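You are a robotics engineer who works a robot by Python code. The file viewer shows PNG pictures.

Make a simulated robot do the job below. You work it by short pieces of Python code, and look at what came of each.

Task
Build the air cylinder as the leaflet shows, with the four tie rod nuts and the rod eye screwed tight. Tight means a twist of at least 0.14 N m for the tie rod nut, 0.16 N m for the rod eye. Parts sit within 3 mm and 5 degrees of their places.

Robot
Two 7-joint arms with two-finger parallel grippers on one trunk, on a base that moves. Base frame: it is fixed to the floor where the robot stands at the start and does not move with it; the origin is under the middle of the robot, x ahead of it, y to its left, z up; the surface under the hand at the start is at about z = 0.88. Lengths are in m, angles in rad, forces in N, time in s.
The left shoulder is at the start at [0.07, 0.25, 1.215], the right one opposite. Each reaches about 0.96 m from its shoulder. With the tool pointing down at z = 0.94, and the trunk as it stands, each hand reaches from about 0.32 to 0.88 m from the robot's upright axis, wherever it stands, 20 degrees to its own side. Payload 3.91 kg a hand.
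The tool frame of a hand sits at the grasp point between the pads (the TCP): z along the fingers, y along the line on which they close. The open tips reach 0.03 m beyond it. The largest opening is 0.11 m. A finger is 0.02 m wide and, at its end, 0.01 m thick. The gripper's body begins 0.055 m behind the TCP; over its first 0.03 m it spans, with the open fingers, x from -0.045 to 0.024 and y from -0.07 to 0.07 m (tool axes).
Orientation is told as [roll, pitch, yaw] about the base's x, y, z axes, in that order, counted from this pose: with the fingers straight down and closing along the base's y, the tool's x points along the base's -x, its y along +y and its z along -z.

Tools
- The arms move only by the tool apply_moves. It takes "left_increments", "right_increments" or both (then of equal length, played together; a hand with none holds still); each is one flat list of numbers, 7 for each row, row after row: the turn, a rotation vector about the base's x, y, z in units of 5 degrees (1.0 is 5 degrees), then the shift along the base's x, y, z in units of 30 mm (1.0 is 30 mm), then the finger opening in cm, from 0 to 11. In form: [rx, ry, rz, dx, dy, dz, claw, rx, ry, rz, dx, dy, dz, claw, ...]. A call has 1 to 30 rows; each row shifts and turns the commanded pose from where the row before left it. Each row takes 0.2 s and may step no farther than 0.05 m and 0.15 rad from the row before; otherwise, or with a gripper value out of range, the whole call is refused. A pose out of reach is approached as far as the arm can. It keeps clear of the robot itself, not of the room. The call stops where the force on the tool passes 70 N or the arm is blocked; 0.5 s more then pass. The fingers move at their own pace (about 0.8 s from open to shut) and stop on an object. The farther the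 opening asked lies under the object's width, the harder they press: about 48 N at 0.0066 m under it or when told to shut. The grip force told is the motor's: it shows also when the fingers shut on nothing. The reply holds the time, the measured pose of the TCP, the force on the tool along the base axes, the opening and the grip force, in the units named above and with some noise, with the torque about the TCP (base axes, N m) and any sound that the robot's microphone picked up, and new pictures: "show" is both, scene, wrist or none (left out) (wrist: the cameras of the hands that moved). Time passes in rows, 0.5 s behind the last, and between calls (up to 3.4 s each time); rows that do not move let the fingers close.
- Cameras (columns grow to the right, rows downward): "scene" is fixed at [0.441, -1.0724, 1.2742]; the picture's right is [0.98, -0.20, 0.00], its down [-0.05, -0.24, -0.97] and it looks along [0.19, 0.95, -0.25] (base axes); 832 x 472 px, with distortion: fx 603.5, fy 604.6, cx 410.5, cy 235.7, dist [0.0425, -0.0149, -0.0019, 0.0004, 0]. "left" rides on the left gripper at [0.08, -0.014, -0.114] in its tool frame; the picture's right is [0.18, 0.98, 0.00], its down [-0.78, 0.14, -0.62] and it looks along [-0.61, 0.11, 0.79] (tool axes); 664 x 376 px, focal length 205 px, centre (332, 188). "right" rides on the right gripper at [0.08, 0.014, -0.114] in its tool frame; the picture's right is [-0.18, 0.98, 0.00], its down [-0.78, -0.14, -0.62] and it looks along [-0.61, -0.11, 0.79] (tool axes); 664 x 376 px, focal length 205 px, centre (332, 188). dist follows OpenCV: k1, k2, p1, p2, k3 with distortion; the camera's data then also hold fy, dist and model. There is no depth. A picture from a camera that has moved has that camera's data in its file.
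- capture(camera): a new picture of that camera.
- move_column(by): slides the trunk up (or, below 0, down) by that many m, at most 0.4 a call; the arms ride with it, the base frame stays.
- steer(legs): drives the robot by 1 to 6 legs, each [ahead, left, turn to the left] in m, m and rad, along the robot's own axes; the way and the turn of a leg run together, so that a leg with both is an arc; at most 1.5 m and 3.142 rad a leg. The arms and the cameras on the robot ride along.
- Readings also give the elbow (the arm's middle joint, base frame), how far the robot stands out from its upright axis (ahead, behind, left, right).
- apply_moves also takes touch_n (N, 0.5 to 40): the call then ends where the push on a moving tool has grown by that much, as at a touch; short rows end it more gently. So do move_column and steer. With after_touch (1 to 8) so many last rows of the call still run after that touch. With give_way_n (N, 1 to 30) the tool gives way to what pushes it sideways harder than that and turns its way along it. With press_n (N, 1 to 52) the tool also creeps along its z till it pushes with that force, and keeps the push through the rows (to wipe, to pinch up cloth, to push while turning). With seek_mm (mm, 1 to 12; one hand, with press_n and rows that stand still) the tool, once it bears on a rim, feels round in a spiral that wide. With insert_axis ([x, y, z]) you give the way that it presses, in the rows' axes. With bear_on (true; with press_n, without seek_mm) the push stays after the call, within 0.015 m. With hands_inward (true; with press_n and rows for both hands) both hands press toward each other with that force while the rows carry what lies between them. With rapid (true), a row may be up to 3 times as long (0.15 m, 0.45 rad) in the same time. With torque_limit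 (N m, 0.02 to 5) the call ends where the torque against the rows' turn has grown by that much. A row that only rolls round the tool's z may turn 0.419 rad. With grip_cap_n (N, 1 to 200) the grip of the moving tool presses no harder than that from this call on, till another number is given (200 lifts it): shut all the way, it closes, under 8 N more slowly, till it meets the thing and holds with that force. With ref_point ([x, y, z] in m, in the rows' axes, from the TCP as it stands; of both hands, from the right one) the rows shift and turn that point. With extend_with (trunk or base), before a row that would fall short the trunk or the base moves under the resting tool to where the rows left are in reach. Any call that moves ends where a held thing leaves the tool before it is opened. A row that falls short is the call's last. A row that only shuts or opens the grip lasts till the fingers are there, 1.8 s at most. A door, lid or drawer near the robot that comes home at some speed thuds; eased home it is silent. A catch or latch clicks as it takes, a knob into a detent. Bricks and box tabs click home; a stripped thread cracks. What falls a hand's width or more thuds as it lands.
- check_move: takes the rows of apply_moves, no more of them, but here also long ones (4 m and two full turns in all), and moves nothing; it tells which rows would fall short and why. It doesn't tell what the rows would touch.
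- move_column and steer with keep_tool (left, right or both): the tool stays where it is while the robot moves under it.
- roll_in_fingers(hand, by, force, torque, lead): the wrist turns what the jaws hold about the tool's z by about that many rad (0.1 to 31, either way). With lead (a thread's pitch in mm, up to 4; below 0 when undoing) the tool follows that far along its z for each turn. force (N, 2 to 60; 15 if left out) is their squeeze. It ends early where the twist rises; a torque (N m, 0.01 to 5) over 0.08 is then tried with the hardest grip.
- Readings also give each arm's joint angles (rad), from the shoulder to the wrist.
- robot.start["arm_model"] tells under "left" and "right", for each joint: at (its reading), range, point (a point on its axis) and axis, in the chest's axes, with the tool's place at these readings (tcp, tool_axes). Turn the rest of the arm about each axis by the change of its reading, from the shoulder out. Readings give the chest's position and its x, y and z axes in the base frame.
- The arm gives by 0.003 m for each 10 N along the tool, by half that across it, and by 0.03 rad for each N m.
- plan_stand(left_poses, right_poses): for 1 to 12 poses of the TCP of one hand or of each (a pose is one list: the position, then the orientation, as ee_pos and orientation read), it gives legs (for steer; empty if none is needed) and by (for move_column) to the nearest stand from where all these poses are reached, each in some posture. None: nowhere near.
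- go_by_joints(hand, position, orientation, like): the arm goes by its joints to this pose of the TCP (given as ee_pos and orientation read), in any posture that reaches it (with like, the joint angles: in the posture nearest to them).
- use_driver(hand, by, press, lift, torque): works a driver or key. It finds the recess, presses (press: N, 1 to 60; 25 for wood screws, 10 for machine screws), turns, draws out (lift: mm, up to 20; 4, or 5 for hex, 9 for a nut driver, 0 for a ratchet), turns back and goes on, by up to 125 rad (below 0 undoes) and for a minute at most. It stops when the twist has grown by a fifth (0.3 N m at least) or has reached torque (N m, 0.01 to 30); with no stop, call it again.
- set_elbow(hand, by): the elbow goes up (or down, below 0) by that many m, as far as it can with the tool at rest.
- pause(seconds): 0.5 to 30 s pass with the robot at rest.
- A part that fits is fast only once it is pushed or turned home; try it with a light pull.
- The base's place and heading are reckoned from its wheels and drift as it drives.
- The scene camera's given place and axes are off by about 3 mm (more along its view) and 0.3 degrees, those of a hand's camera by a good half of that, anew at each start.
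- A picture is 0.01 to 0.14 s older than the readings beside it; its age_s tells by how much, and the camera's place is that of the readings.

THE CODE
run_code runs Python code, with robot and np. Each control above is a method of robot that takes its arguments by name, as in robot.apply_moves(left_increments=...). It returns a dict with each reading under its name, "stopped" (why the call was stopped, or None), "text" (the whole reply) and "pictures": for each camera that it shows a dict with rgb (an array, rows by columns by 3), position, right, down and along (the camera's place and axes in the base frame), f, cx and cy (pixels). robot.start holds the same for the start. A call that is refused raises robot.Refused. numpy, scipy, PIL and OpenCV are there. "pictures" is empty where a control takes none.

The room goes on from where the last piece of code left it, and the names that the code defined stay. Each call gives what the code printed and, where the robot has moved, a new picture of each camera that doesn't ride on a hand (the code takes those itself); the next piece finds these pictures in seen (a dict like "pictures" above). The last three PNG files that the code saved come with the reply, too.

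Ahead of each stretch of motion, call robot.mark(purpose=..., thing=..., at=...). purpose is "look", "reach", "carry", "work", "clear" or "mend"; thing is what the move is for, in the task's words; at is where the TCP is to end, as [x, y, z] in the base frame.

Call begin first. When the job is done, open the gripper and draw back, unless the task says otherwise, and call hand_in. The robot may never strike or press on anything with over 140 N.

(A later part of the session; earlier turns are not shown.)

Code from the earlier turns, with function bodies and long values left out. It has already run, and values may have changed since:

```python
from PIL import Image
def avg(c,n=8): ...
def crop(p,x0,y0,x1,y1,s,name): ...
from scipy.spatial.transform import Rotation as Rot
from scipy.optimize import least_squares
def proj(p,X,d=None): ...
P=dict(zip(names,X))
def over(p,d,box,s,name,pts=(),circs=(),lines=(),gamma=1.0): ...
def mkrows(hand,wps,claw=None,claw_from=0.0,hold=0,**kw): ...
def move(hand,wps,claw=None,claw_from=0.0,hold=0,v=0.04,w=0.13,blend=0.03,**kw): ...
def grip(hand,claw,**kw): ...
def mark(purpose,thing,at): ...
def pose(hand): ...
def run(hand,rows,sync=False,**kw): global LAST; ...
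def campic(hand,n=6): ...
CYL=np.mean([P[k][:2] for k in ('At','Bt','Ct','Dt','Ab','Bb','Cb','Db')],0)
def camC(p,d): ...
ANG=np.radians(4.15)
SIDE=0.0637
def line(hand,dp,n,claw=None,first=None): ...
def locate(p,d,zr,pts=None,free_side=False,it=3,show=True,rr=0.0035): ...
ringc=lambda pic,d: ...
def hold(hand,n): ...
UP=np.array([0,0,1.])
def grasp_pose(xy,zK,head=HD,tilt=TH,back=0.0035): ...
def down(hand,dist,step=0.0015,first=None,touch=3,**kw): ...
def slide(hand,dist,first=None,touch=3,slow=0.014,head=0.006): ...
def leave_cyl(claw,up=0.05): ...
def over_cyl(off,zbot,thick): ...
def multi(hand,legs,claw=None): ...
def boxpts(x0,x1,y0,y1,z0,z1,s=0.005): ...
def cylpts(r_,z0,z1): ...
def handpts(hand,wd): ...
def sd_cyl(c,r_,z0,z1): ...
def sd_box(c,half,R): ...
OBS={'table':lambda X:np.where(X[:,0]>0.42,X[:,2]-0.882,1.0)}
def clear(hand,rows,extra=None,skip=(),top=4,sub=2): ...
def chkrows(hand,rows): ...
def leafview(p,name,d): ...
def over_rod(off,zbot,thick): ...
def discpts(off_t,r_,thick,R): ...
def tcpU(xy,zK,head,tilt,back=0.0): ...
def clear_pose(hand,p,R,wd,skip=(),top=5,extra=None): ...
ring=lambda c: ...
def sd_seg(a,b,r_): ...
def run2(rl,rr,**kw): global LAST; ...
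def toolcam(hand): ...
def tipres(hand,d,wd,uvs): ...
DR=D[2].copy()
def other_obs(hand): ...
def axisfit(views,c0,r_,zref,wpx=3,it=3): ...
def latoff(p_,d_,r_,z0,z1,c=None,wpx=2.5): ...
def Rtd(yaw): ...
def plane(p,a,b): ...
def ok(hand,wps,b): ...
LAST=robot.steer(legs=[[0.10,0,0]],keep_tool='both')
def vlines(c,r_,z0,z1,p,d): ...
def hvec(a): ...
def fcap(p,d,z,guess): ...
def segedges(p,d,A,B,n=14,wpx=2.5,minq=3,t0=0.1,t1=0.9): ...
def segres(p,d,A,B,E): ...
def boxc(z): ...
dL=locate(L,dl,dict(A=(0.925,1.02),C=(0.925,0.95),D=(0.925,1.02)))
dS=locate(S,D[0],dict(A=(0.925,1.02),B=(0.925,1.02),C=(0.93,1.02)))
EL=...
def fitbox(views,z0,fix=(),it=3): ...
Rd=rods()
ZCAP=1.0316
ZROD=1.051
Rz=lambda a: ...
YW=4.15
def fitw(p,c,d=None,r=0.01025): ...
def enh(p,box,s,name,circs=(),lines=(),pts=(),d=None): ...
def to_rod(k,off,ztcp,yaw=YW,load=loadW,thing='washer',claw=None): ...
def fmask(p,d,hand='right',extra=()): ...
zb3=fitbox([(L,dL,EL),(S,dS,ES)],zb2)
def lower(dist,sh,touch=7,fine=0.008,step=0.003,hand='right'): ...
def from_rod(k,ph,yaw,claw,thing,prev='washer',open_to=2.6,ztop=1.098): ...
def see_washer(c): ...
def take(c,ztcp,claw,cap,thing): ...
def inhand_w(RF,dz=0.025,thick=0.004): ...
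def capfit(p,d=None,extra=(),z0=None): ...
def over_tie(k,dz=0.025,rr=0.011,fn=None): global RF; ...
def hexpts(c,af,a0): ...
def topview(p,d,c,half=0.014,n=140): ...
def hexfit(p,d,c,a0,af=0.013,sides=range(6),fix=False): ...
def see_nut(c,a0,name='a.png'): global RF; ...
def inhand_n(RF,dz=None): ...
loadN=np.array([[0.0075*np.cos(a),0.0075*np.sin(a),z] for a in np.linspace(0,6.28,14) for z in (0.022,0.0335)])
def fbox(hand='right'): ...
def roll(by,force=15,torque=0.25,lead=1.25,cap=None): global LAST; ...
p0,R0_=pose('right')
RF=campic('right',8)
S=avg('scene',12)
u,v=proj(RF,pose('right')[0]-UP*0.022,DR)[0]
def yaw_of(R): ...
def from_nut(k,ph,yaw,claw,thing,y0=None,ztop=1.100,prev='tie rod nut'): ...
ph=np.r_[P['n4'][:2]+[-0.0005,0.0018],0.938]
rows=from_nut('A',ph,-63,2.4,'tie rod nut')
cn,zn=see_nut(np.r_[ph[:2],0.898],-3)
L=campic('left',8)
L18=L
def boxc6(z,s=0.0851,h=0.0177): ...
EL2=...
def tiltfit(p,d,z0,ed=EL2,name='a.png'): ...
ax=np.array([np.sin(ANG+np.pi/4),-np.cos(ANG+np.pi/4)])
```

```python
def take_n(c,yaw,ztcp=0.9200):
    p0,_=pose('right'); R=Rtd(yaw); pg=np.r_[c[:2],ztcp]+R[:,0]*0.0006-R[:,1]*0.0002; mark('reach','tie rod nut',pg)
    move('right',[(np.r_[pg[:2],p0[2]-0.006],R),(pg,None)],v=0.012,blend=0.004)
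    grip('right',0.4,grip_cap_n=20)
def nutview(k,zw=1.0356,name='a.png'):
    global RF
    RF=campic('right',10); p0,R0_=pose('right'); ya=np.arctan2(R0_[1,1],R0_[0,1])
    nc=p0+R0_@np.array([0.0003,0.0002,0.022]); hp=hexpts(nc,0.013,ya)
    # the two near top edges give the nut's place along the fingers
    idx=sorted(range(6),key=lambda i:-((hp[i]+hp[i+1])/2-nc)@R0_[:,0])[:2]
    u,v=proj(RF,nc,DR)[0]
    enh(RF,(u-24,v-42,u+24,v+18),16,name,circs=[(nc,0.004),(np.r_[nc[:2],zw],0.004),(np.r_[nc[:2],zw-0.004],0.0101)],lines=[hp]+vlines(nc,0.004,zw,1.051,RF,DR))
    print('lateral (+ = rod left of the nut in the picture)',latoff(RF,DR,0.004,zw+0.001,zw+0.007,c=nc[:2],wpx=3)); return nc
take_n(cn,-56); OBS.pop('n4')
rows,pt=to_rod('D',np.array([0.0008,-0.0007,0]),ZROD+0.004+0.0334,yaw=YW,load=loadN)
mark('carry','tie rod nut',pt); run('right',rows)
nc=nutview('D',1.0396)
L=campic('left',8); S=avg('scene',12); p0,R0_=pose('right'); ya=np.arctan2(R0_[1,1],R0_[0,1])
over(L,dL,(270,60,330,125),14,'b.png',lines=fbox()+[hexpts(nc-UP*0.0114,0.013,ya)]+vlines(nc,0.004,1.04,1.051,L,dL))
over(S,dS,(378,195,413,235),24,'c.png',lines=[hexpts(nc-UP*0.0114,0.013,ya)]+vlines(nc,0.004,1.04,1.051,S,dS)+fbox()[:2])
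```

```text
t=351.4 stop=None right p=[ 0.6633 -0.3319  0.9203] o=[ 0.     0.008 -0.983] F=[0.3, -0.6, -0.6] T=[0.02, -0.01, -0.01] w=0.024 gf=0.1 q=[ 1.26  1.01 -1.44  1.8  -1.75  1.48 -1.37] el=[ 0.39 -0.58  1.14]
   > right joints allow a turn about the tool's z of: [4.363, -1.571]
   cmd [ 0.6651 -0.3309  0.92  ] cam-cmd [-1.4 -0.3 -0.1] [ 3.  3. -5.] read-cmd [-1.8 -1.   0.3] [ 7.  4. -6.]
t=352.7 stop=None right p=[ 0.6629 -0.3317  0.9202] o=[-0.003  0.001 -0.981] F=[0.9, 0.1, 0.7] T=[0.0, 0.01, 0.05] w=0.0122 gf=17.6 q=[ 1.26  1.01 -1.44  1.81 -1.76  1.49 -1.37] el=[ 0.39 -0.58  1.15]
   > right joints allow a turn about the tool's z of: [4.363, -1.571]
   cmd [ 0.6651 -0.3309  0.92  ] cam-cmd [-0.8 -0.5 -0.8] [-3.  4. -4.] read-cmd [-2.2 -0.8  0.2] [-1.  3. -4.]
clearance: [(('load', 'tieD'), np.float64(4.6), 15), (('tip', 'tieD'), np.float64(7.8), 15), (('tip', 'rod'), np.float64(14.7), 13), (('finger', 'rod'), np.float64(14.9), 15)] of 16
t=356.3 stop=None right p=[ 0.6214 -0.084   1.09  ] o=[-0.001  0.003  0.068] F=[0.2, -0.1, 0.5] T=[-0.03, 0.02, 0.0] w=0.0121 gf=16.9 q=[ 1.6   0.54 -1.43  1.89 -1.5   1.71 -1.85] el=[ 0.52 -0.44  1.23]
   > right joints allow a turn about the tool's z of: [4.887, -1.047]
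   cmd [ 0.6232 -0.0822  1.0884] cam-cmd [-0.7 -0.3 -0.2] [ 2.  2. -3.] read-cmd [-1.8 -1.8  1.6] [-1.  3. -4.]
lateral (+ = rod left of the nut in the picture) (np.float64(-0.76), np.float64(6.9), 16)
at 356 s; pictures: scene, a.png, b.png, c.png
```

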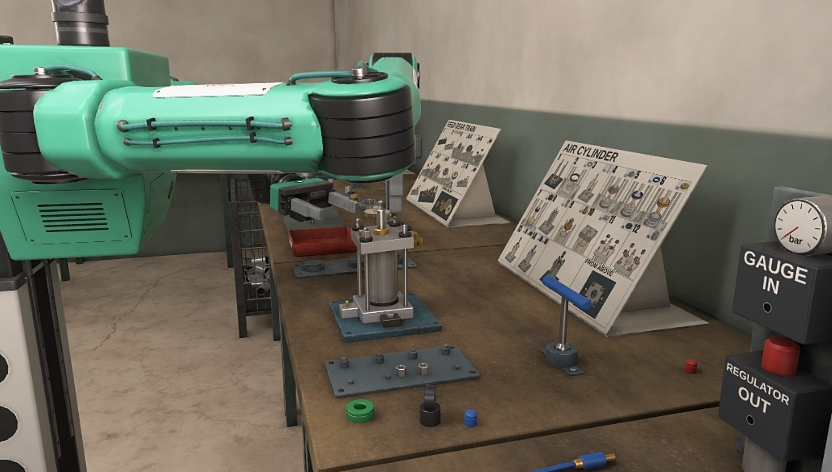

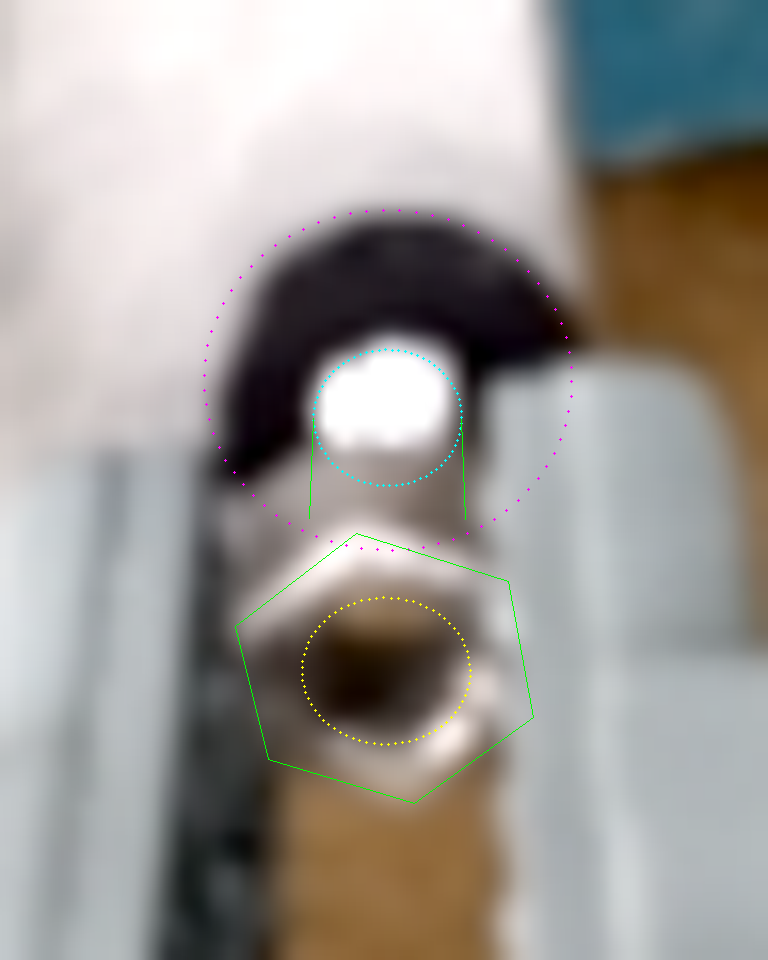

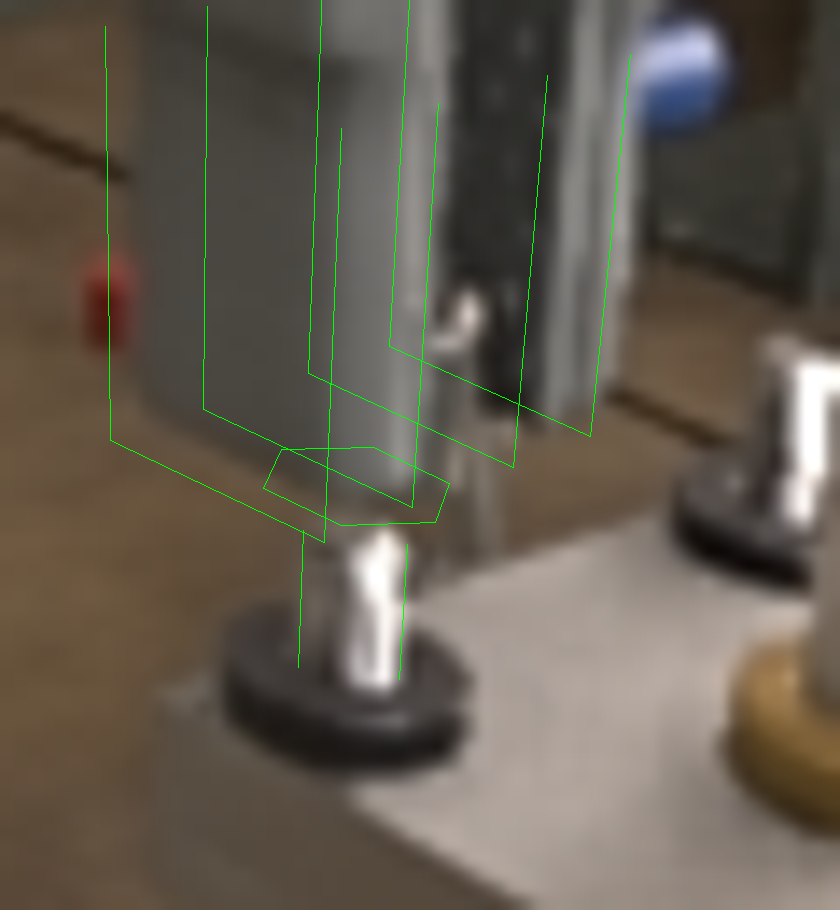

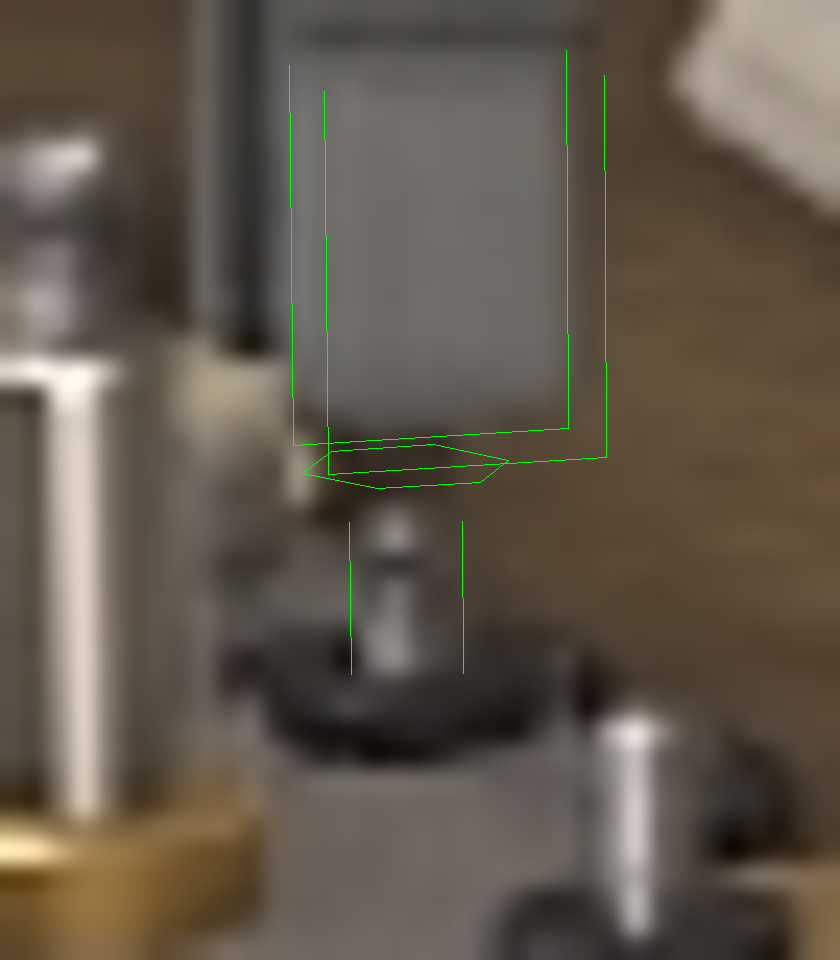

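```python
p0,_=pose('right'); mark('carry','tie rod nut',p0+np.array([0.001,0.0003,-0.0145]))
lower(0.018,[0.0010,0.0003],touch=3,fine=0.018)
RF=campic('right',8); S=avg('scene',12); L=campic('left',8)
u,v=proj(RF,pose('right')[0]-UP*0.022,DR)[0]
crop(RF,int(u-30),int(v-42),int(u+30),int(v+18),14,'a.png')
over(L,dL,(270,70,330,135),14,'b.png')
```

```text
t=359.6 stop=stopped in row 14 (right hand): the force on the tool changed by as much as was asked; the commanded pose now lies on the row's line, as far along as the tool got right p=[ 0.6236 -0.0819  1.0735] o=[0.001 0.003 0.068] F=[-0.3, -0.5, 0.2] T=[0.01, -0.02, 0.0] w=0.0121 gf=17.4 q=[ 1.57  0.54 -1.44  1.89 -1.53  1.69 -1.85] el=[ 0.52 -0.44  1.22]
   > right joints allow a turn about the tool's z of: [4.887, -1.047]
   > stopped in row 14 (right hand): the force on the tool changed by as much as was asked; the commanded pose now lies on the row's line, as far along as the tool got
   cmd [ 0.6242 -0.0819  1.0704] cam-cmd [ 0.3 -0.1  2. ] [ 0. -1. -3.] read-cmd [-0.6 -0.   3.1] [ 1.  3. -4.]
   resynced [ 0.624  -0.082   1.0729]
   went down 15.5 mm; cmd [ 0.6242 -0.0819  1.0729]
at 360 s; pictures: scene, a.png, b.png
```

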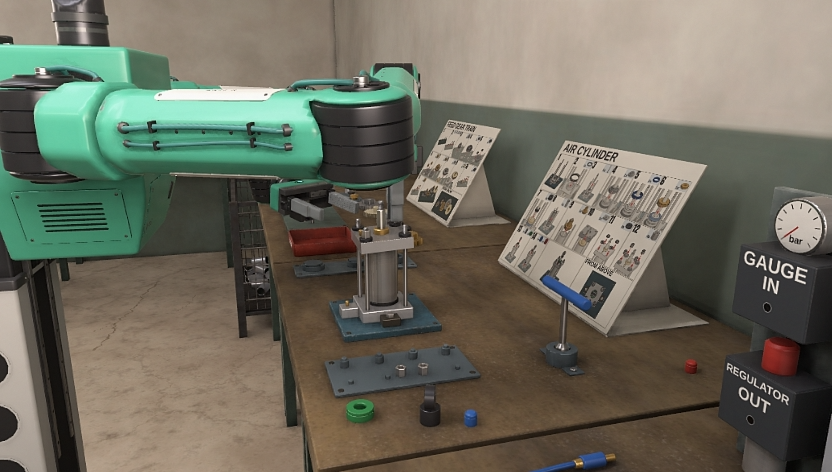

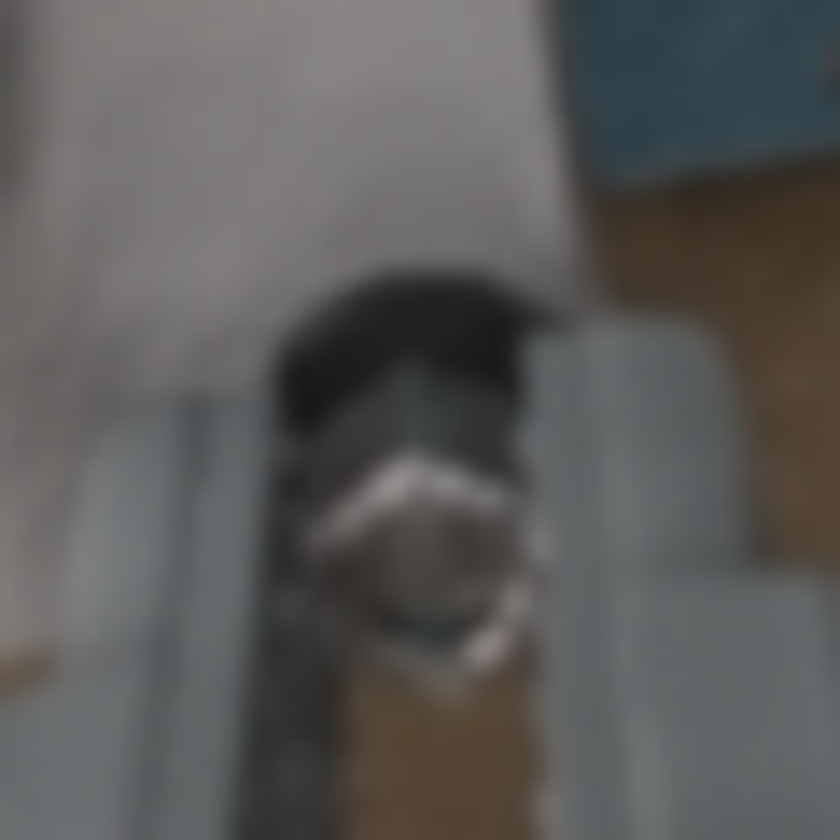

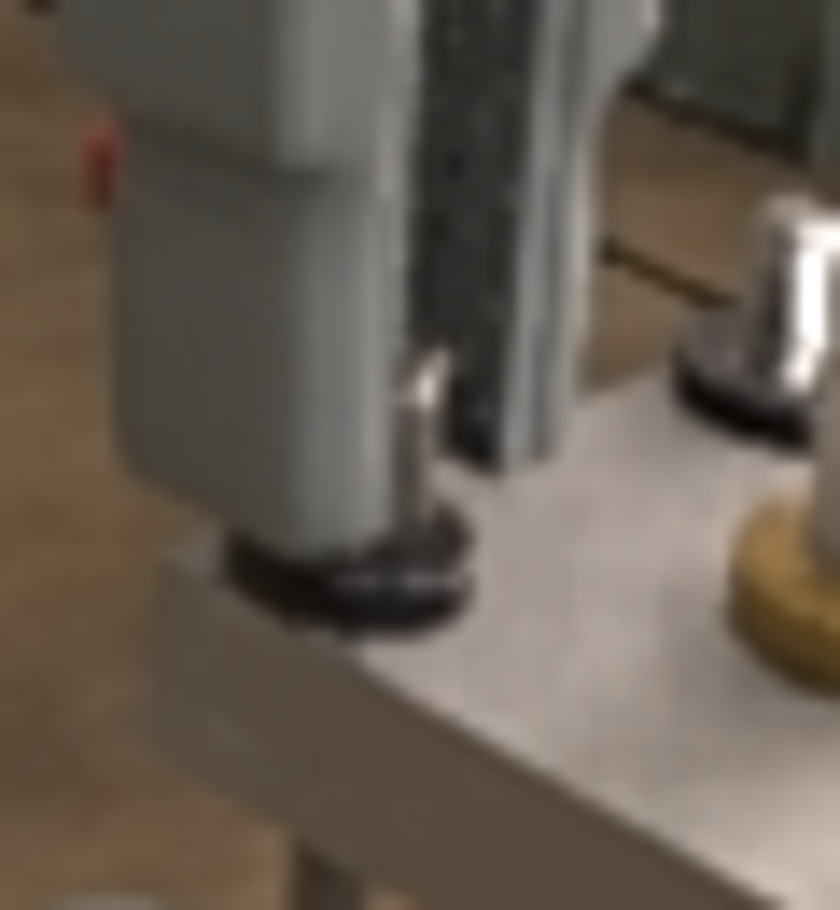

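```python
NUTP={'A':np.array([0.5649,-0.1507,1.0683]),'D':pose('right')[0]}; NUTY={'A':-169,'D':YW}
def hop(k,yaw,z,claw=2.2,via=None):
    p0,R0_=pose('right'); y0=yaw_of(R0_); y0=y0-360 if y0>70 else y0
    pt=np.r_[NUTP[k][:2],z]; mid=(p0+pt)/2
    diag=np.linalg.norm(mid[:2]-CYL)<0.015
    if diag: pts=[np.r_[p0[:2],1.112],np.r_[mid[:2],1.146],np.r_[pt[:2],1.112],pt]
    else:
        o=(mid[:2]-CYL)/np.linalg.norm(mid[:2]-CYL); pts=[np.r_[p0[:2],1.102],np.r_[mid[:2]+o*0.016,1.112],np.r_[pt[:2],1.102],pt]
    wps=[(q,Rtd(y0+(yaw-y0)*f)) for q,f in zip(pts,(0.15,0.55,0.97,1))]
    rows=mkrows('right',wps,claw=claw,v=0.028,w=0.142,blend=0.012); clear('right',rows,skip=('frontcap','port2'))
    return rows,pt
mark('mend','tie rod nut',NUTP['A'])
grip('right',2.2)
rows,pt=hop('A',-109,1.0690); chkrows('right',rows)
run('right',rows)
RF=campic('right',8); p0,R0_=pose('right')
zh=hexfit(RF,DR,p0-UP*0.0235,np.radians(-109+90),fix=True); print((zh[:2]-p0[:2])*1000)
u,v=proj(RF,p0-UP*0.022,DR)[0]
over(RF,DR,(u-30,v-35,u+30,v+25),14,'a.png',lines=[hexpts(np.r_[zh[:2],p0[2]-0.0235],0.013,zh[2])])
```

```text
t=360.6 stop=None right p=[ 0.6237 -0.0814  1.0741] o=[-0.001  0.003  0.068] F=[0.6, 0.3, 0.3] T=[0.01, 0.04, -0.01] w=0.0224 gf=0.0 q=[ 1.57  0.54 -1.44  1.89 -1.53  1.69 -1.85] el=[ 0.52 -0.44  1.22]
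   > right joints allow a turn about the tool's z of: [4.887, -1.047]
   cmd [ 0.6242 -0.0819  1.0729] cam-cmd [ 0.6  1.6 -0.2] [ 1. -0. -4.] read-cmd [-0.5  0.5  1.2] [-1.  3. -4.]
clearance: [(('tip', 'tieD'), np.float64(7.3), 0), (('tip', 'rod'), np.float64(7.7), 3), (('tip', 'tieA'), np.float64(8.0), 16), (('finger', 'rod'), np.float64(11.6), 1)] of 17
every row is in reach
t=364.3 stop=None right p=[ 0.5645 -0.1512  1.0687] o=[-0.002 -0.003 -1.9  ] F=[-0.1, -0.7, -0.3] T=[-0.01, 0.03, 0.02] w=0.0224 gf=0.1 q=[ 1.64  0.76 -1.52  2.14 -1.47  1.63  0.14] el=[ 0.47 -0.51  1.24]
   > right joints allow a turn about the tool's z of: [2.793, -3.142]
   cmd [ 0.5649 -0.1507  1.069 ] cam-cmd [ 0.4  0.3 -1.3] [-2.  4.  2.] read-cmd [-0.4 -0.5 -0.3] [-2.  3.  2.]
hex [ 0.5643 -0.1498] ang -20.2 af 13.0
[-0.6393  0.887 ]
at 364 s; pictures: scene, a.png
```

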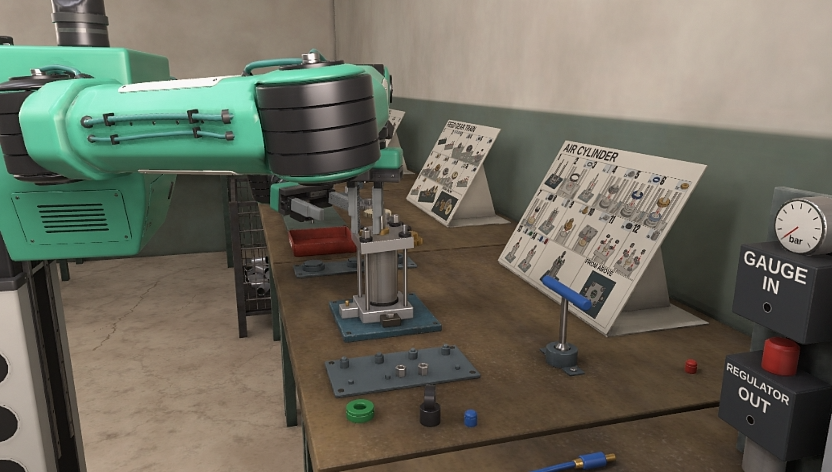

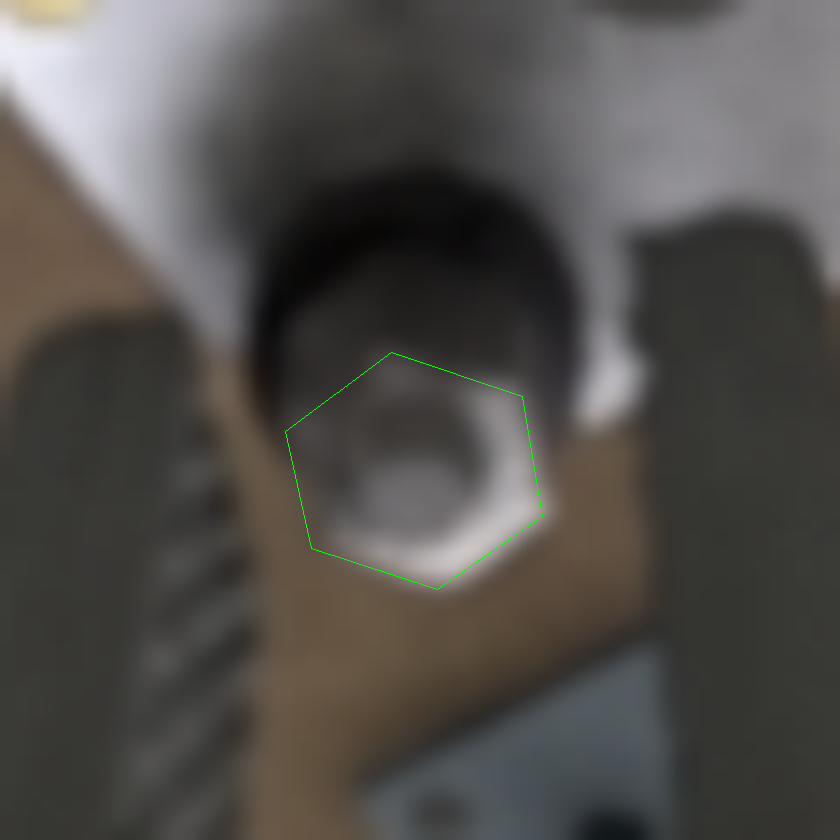

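```python
p0,_=pose('right'); mark('mend','tie rod nut',p0+UP*0.0018)
roll(-9.0,force=45,torque=0.6,lead=-1.25)
L=campic('left',10); L19=L
zt2=tiltfit(L,dL,np.r_[CYL,ZCAP,ANG,0,0])
S=avg('scene',10); crop(S,340,200,430,280,10,'b.png')
```

```text
t=397.2 stop=None right p=[ 0.5628 -0.1512  1.0706] o=[-0.004  0.007  0.823] F=[0.1, -0.5, 0.1] T=[-0.02, 0.0, -0.02] w=0.0197 gf=0.2 q=[ 1.4   0.72 -1.25  2.14 -1.57  1.82 -2.56] el=[ 0.48 -0.5   1.17]
   > fingers rolled: -9.006
   > strokes: 4
{'stopped': None, 'time_s': 397.2, 'fingers rolled': -9.006, 'strokes': 4}
[ 0.5635 -0.1505  1.0707] {'left': 7.0, 'right': 1.97}
tilt deg [-0.09 -0.2 ] heights mm {'A': np.float64(-0.44), 'B': np.float64(-0.22), 'C': np.float64(-0.55), 'D': np.float64(-0.34)} centre -0.39 [-0.2, -0.05, 0.1, -0.0, -0.01, -0.12, -0.1, -0.01, -0.01]
at 397 s; pictures: scene, a.png, b.png
```

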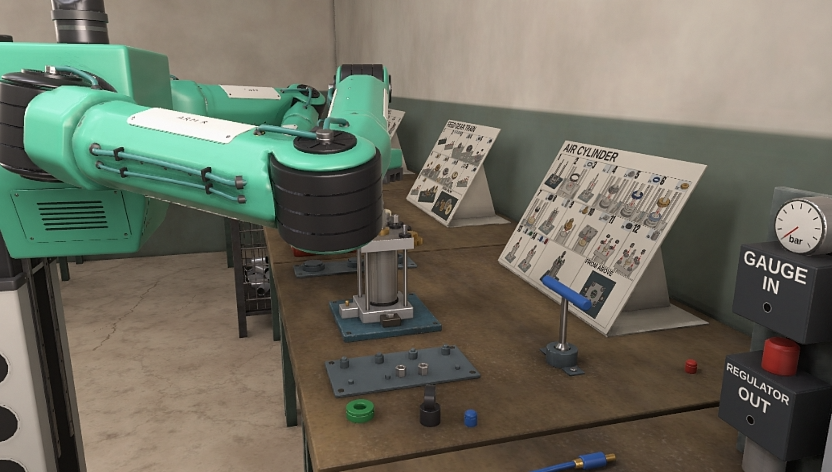

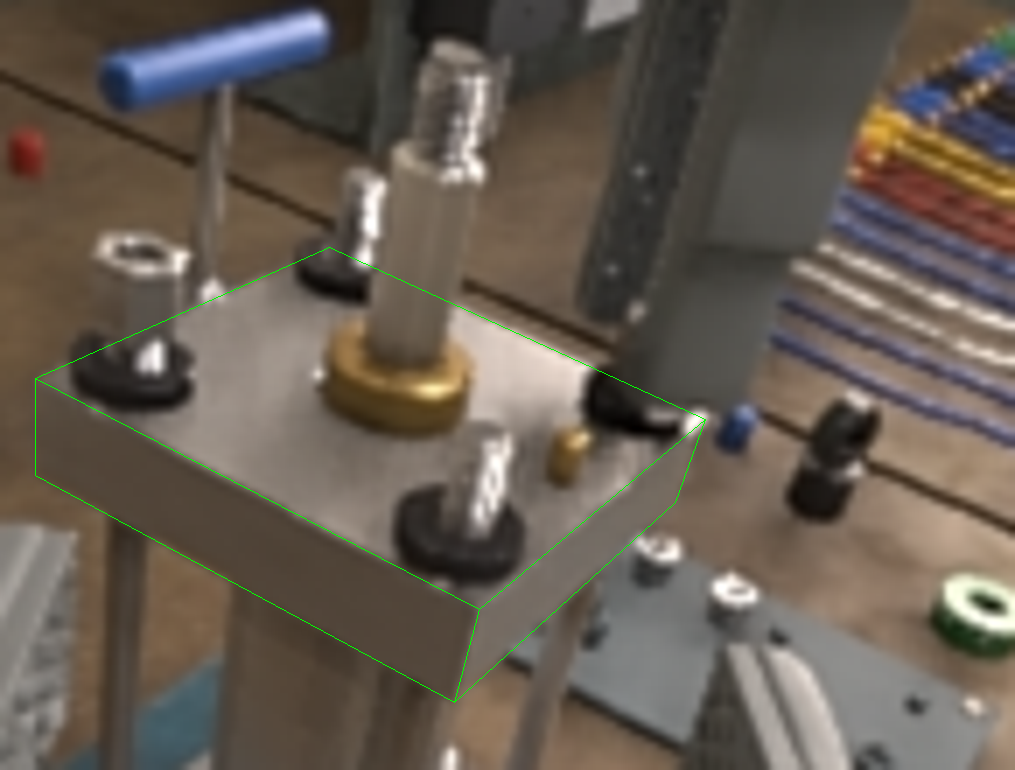

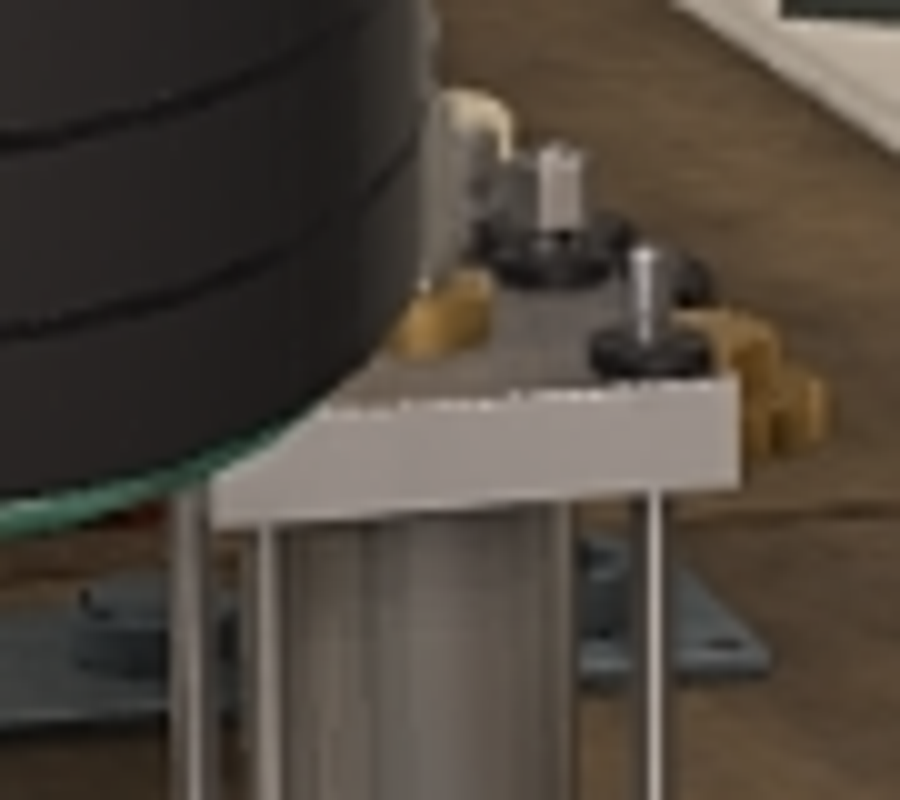

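```python
NUTP['A']=np.array([0.5645,-0.1505,1.0705]); NUTY['A']=yaw_of(pose('right')[1])
def hop(k,yaw,z,claw=2.2):
    p0,R0_=pose('right'); y0=yaw_of(R0_); y0=y0-360 if y0>70 else y0
    pt=np.r_[NUTP[k][:2],z]; mid=(p0+pt)/2
    diag=np.linalg.norm(mid[:2]-CYL)<0.015
    if diag: pts=[np.r_[p0[:2],1.122],np.r_[mid[:2],1.148],np.r_[pt[:2],1.122],pt]
    else:
        o=(mid[:2]-CYL)/np.linalg.norm(mid[:2]-CYL); pts=[np.r_[p0[:2],1.102],np.r_[mid[:2]+o*0.018,1.112],np.r_[pt[:2],1.102],pt]
    wps=[(q,Rtd(y0+(yaw-y0)*f)) for q,f in zip(pts,(0.15,0.55,0.97,1))]
    rows=mkrows('right',wps,claw=claw,v=0.022,w=0.142,blend=0.012); clear('right',rows,skip=('frontcap','port2'))
    return rows,pt
def look_hex(yaw,dz=0.0225):
    global RF
    RF=campic('right',8); p0,R0_=pose('right')
    zh=hexfit(RF,DR,p0-UP*dz,np.radians(yaw+90),fix=True); print('offset',((zh[:2]-p0[:2])*1000).round(2),'turn',round(np.degrees(zh[2])-90-yaw,1))
    u,v=proj(RF,p0-UP*0.022,DR)[0]
    enh(RF,(u-30,v-35,u+30,v+25),14,'a.png',lines=[hexpts(np.r_[zh[:2],p0[2]-dz],0.013,zh[2])]); return zh
rows,pt=hop('D',YW,1.0732); mark('reach','tie rod nut',pt); run('right',rows)
zh=look_hex(YW)
```

```text
clearance: [(('tip', 'tieA'), np.float64(6.6), 0), (('tip', 'tieD'), np.float64(7.1), 11), (('tip', 'gland'), np.float64(12.3), 11), (('finger', 'rod'), np.float64(14.5), 11)] of 12
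t=400.0 stop=None right p=[ 0.6255 -0.0803  1.072 ] o=[0.002 0.003 0.072] F=[0.4, 0.1, -0.3] T=[0.03, 0.01, 0.02] w=0.022 gf=0.1 q=[ 1.61  0.54 -1.49  1.89 -1.5   1.66 -1.86] el=[ 0.52 -0.44  1.23]
   > right joints allow a turn about the tool's z of: [4.887, -1.047]
   cmd [ 0.6242 -0.0819  1.0732] cam-cmd [ 1.3  1.6 -2.7] [2. 1. 0.] read-cmd [ 1.3  1.6 -1.2] [ 2.  3. -0.]
hex [ 0.6231 -0.0825] ang 92.2 af 13.0
offset [-1.05 -0.64] turn -2.0
at 400 s; pictures: scene, a.png
```

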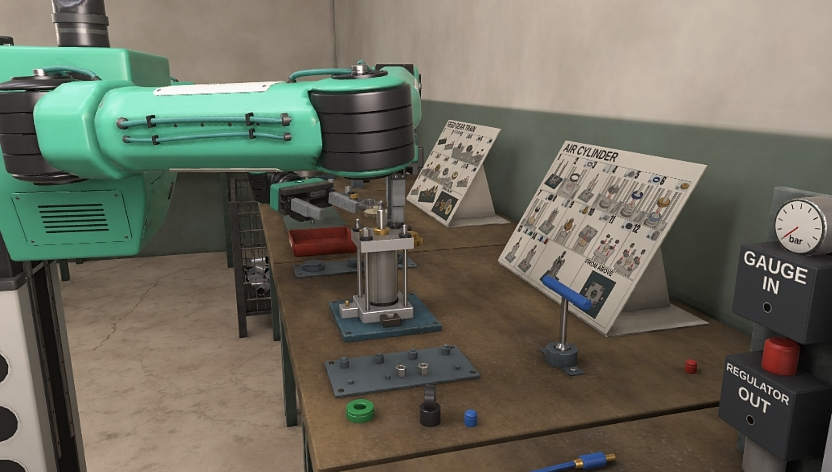

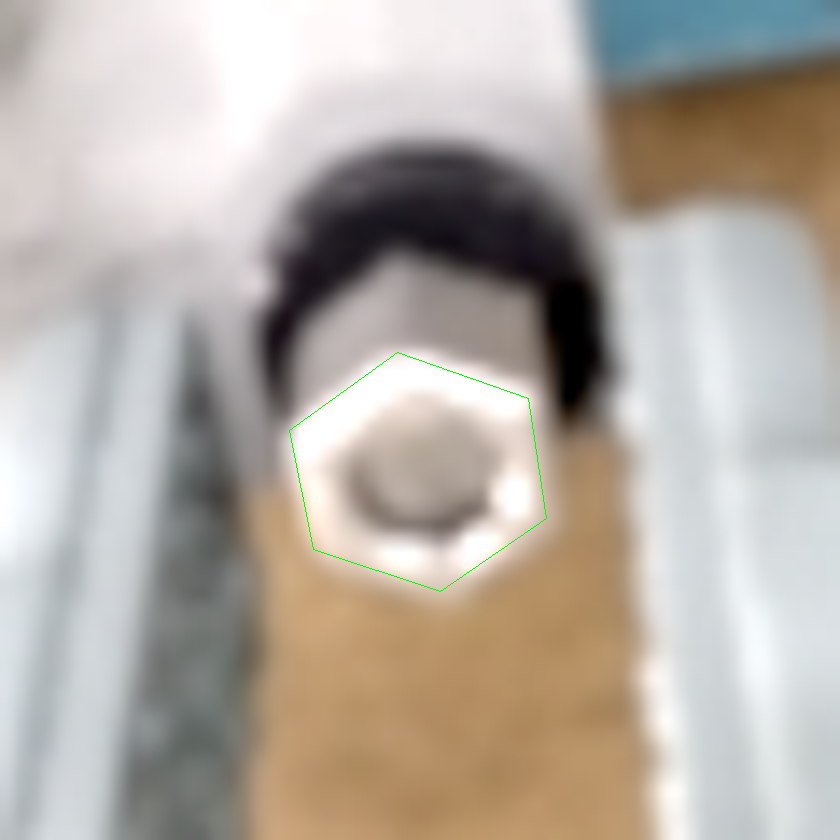

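```python
p0,_=pose('right'); mark('work','tie rod nut',p0+np.array([-0.0013,-0.0006,-0.004]))
run('right',np.array([[0,0,0,-0.0013/0.03,-0.0006/0.03,0.0004/0.03,1.6]]))
roll(31,torque=0.22)
L=campic('left',10)
zt3=tiltfit(L,dL,np.r_[CYL,ZCAP,ANG,0,0])
```

```text
t=401.0 stop=None right p=[ 0.6239 -0.0818  1.0748] o=[-0.001 -0.004  0.075] F=[0.4, 0.0, 0.3] T=[-0.01, -0.04, 0.01] w=0.0207 gf=0.0 q=[ 1.61  0.54 -1.49  1.9  -1.51  1.66 -1.85] el=[ 0.52 -0.44  1.23]
   > right joints allow a turn about the tool's z of: [4.887, -1.047]
   cmd [ 0.6229 -0.0825  1.0736] cam-cmd [ 0.9  0.8 -1.8] [-0. -5.  1.] read-cmd [1.  0.7 1.2] [-1. -4.  3.]
t=465.9 stop=None right p=[ 0.6241 -0.0832  1.0691] o=[ 0.01  -0.006  1.801] F=[-0.8, 0.1, -0.1] T=[0.04, 0.01, 0.03] w=0.0215 gf=0.1 q=[ 1.4   0.5  -1.24  1.89 -1.63  1.85  2.7 ] el=[ 0.53 -0.43  1.16]
   > fingers rolled: 23.387
   > strokes: 8
{'stopped': None, 'time_s': 465.9, 'fingers rolled': 23.387, 'strokes': 8}
[ 0.6243 -0.0817  1.0688] {'left': 7.0, 'right': 2.15}
tilt deg [-0.04 -0.53] heights mm {'A': np.float64(-0.48), 'B': np.float64(0.11), 'C': np.float64(-0.56), 'D': np.float64(0.02)} centre -0.23 [-0.11, 0.03, 0.29, 0.0, 0.1, -0.19, 0.03, -0.01, 0.28]
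at 466 s; pictures: scene, a.png
```

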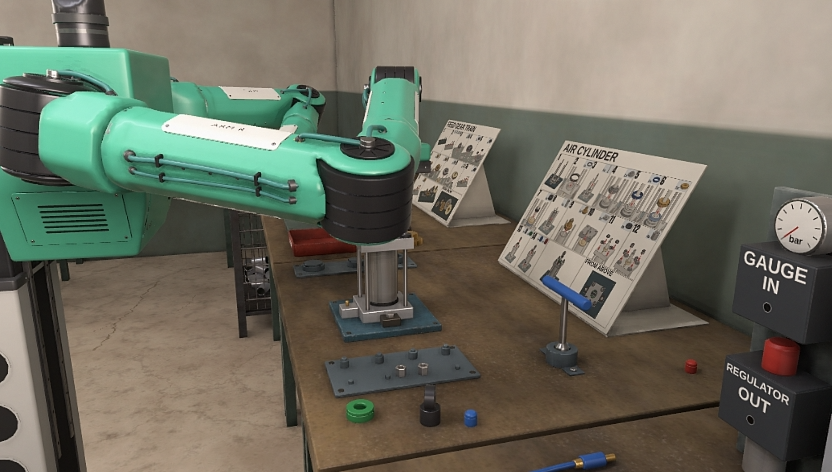

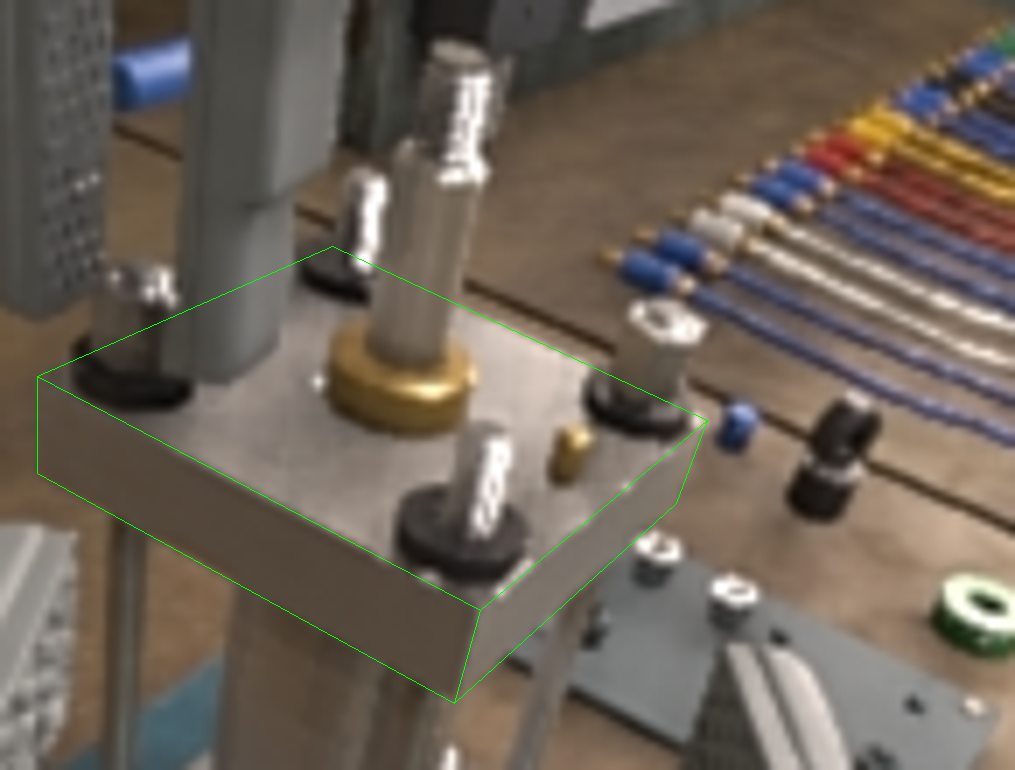

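```python
def two(p,d,ks,s=16,name='a.png',zs=(1.0356,1.047)):
    ims=[]
    for k in ks:
        u,v=proj(p,np.r_[Rd[k],1.041],d)[0]
        ims.append(over(p,d,(u-16,v-18,u+16,v+18),s,None,circs=[(np.r_[Rd[k],z],0.007) for z in zs],gamma=0.7))
    im=Image.new('RGB',(sum(i.width for i in ims),ims[0].height)); x=0
    for i in ims: im.paste(i,(x,0)); x+=i.width
    im.save(name)
L=campic('left',16)
two(L,dL,'DA',s=20); two(L18,dL,'DA',s=20,name='b.png'); two(L19,dL,'DA',s=20,name='c.png')
```

```text
at 466 s; pictures: a.png, b.png, c.png
```

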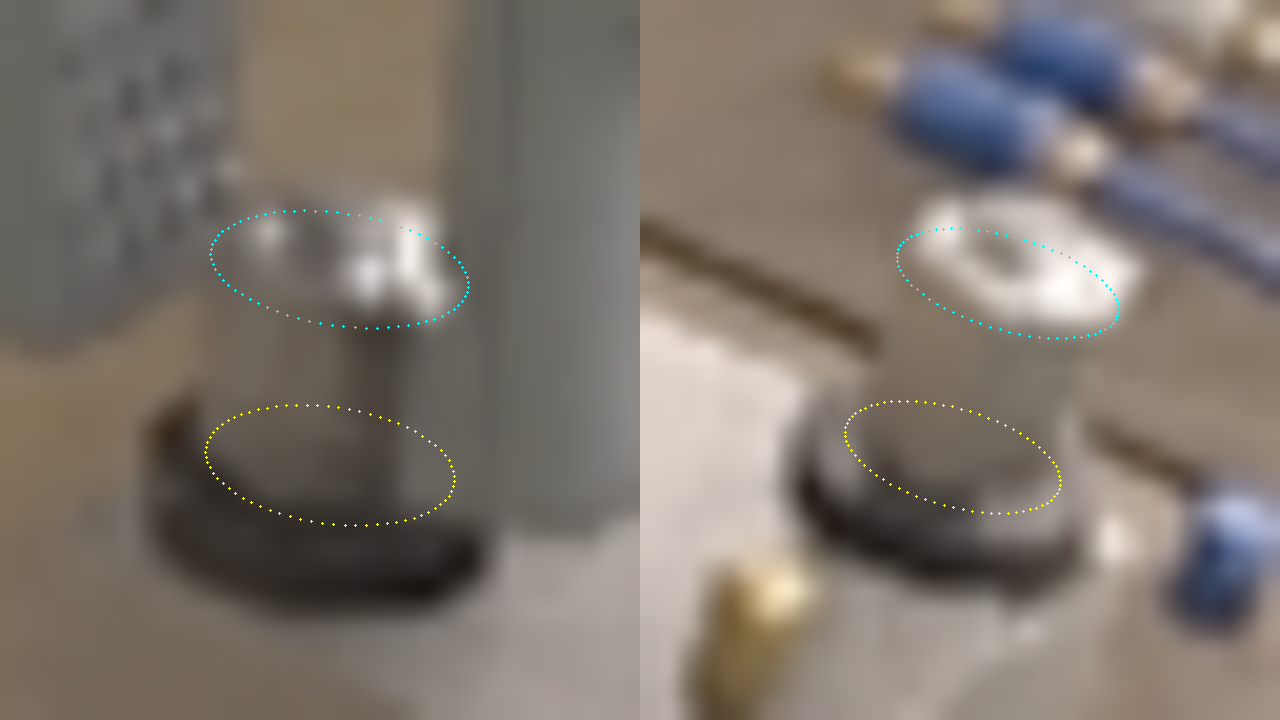

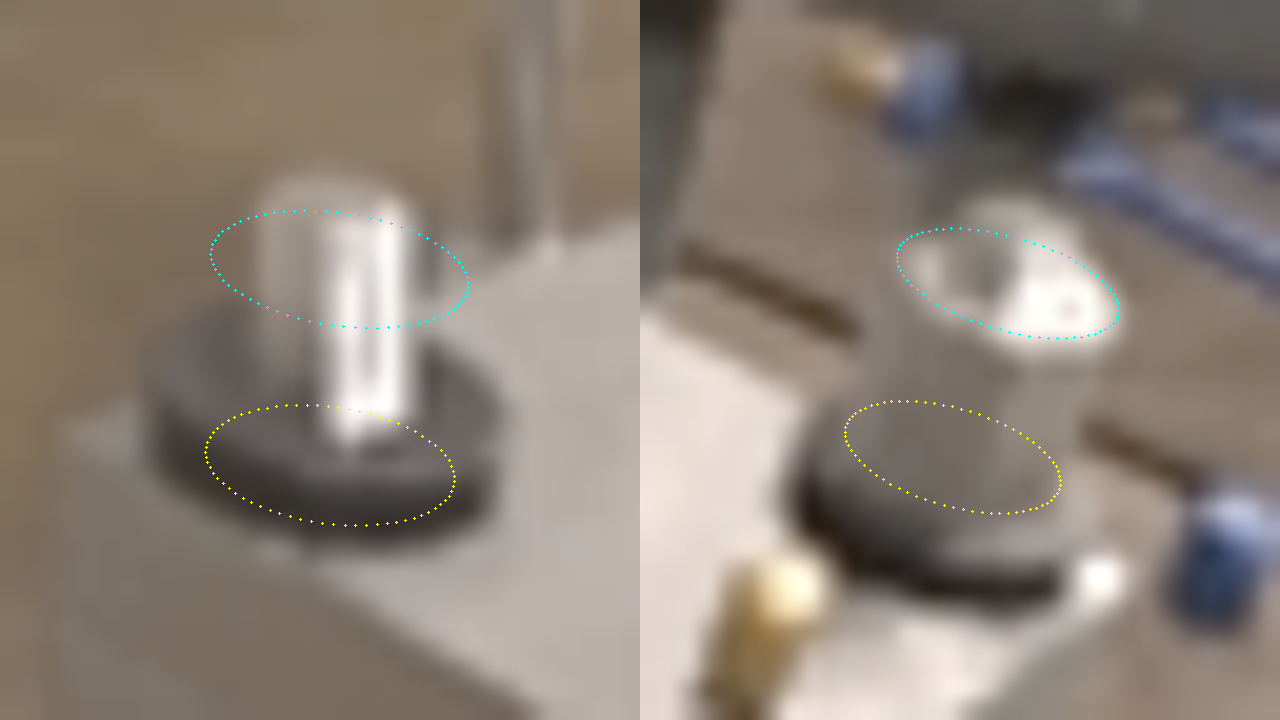

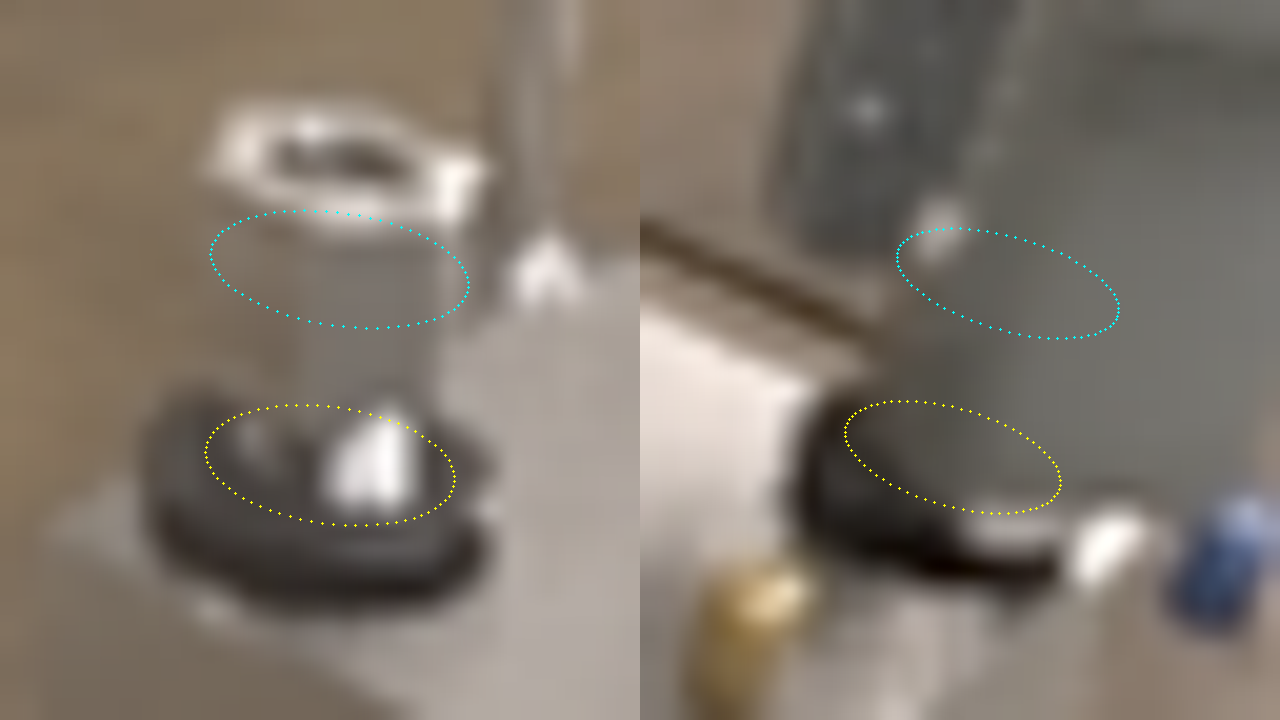

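```python
NUTP['D']=np.array([0.6240,-0.0820,1.0690]); NUTY['D']=yaw_of(pose('right')[1])
def Rtd_wps(pts,y0,y1,fr): return [(q,Rtd(y0+(y1-y0)*f)) for q,f in zip(pts,fr)]
ph=np.r_[P['n3'][:2]+[0.0005,0.0012],0.938]
rows=from_nut('D',ph,-176,2.4,'tie rod nut'); chkrows('right',rows)
mark('reach','tie rod nut',ph); run('right',rows)
cn,zn=see_nut(np.r_[ph[:2],0.898],4)
```

```text
clearance: [(('tip', 'rod'), np.float64(5.7), 2), (('finger', 'rod'), np.float64(9.8), 1), (('tip', 'n3'), np.float64(11.1), 13), (('tip', 'gland'), np.float64(12.0), 0)] of 14
every row is in reach
t=469.7 stop=None right p=[ 0.6155 -0.3356  0.9376] o=[ 0.     0.005 -3.069] F=[-0.1, -0.1, 0.1] T=[-0.01, -0.05, 0.0] w=0.0234 gf=0.0 q=[ 1.28  1.12 -1.45  1.98 -1.75  1.48  0.78] el=[ 0.35 -0.6   1.16]
   > right joints allow a turn about the tool's z of: [2.269, -3.665]
   cmd [ 0.6152 -0.3347  0.938 ] cam-cmd [-0.6 -0.4 -1.6] [-1. -4.  5.] read-cmd [ 0.3 -0.9 -0.4] [ 0. -5.  3.]
fit [ 0.6147 -0.3344  0.898 ] dia 7.52 n 48 med res mm 0.082
hex [ 0.6146 -0.3345] ang 95.5 af 12.75
at 470 s; pictures: scene, a.png
```

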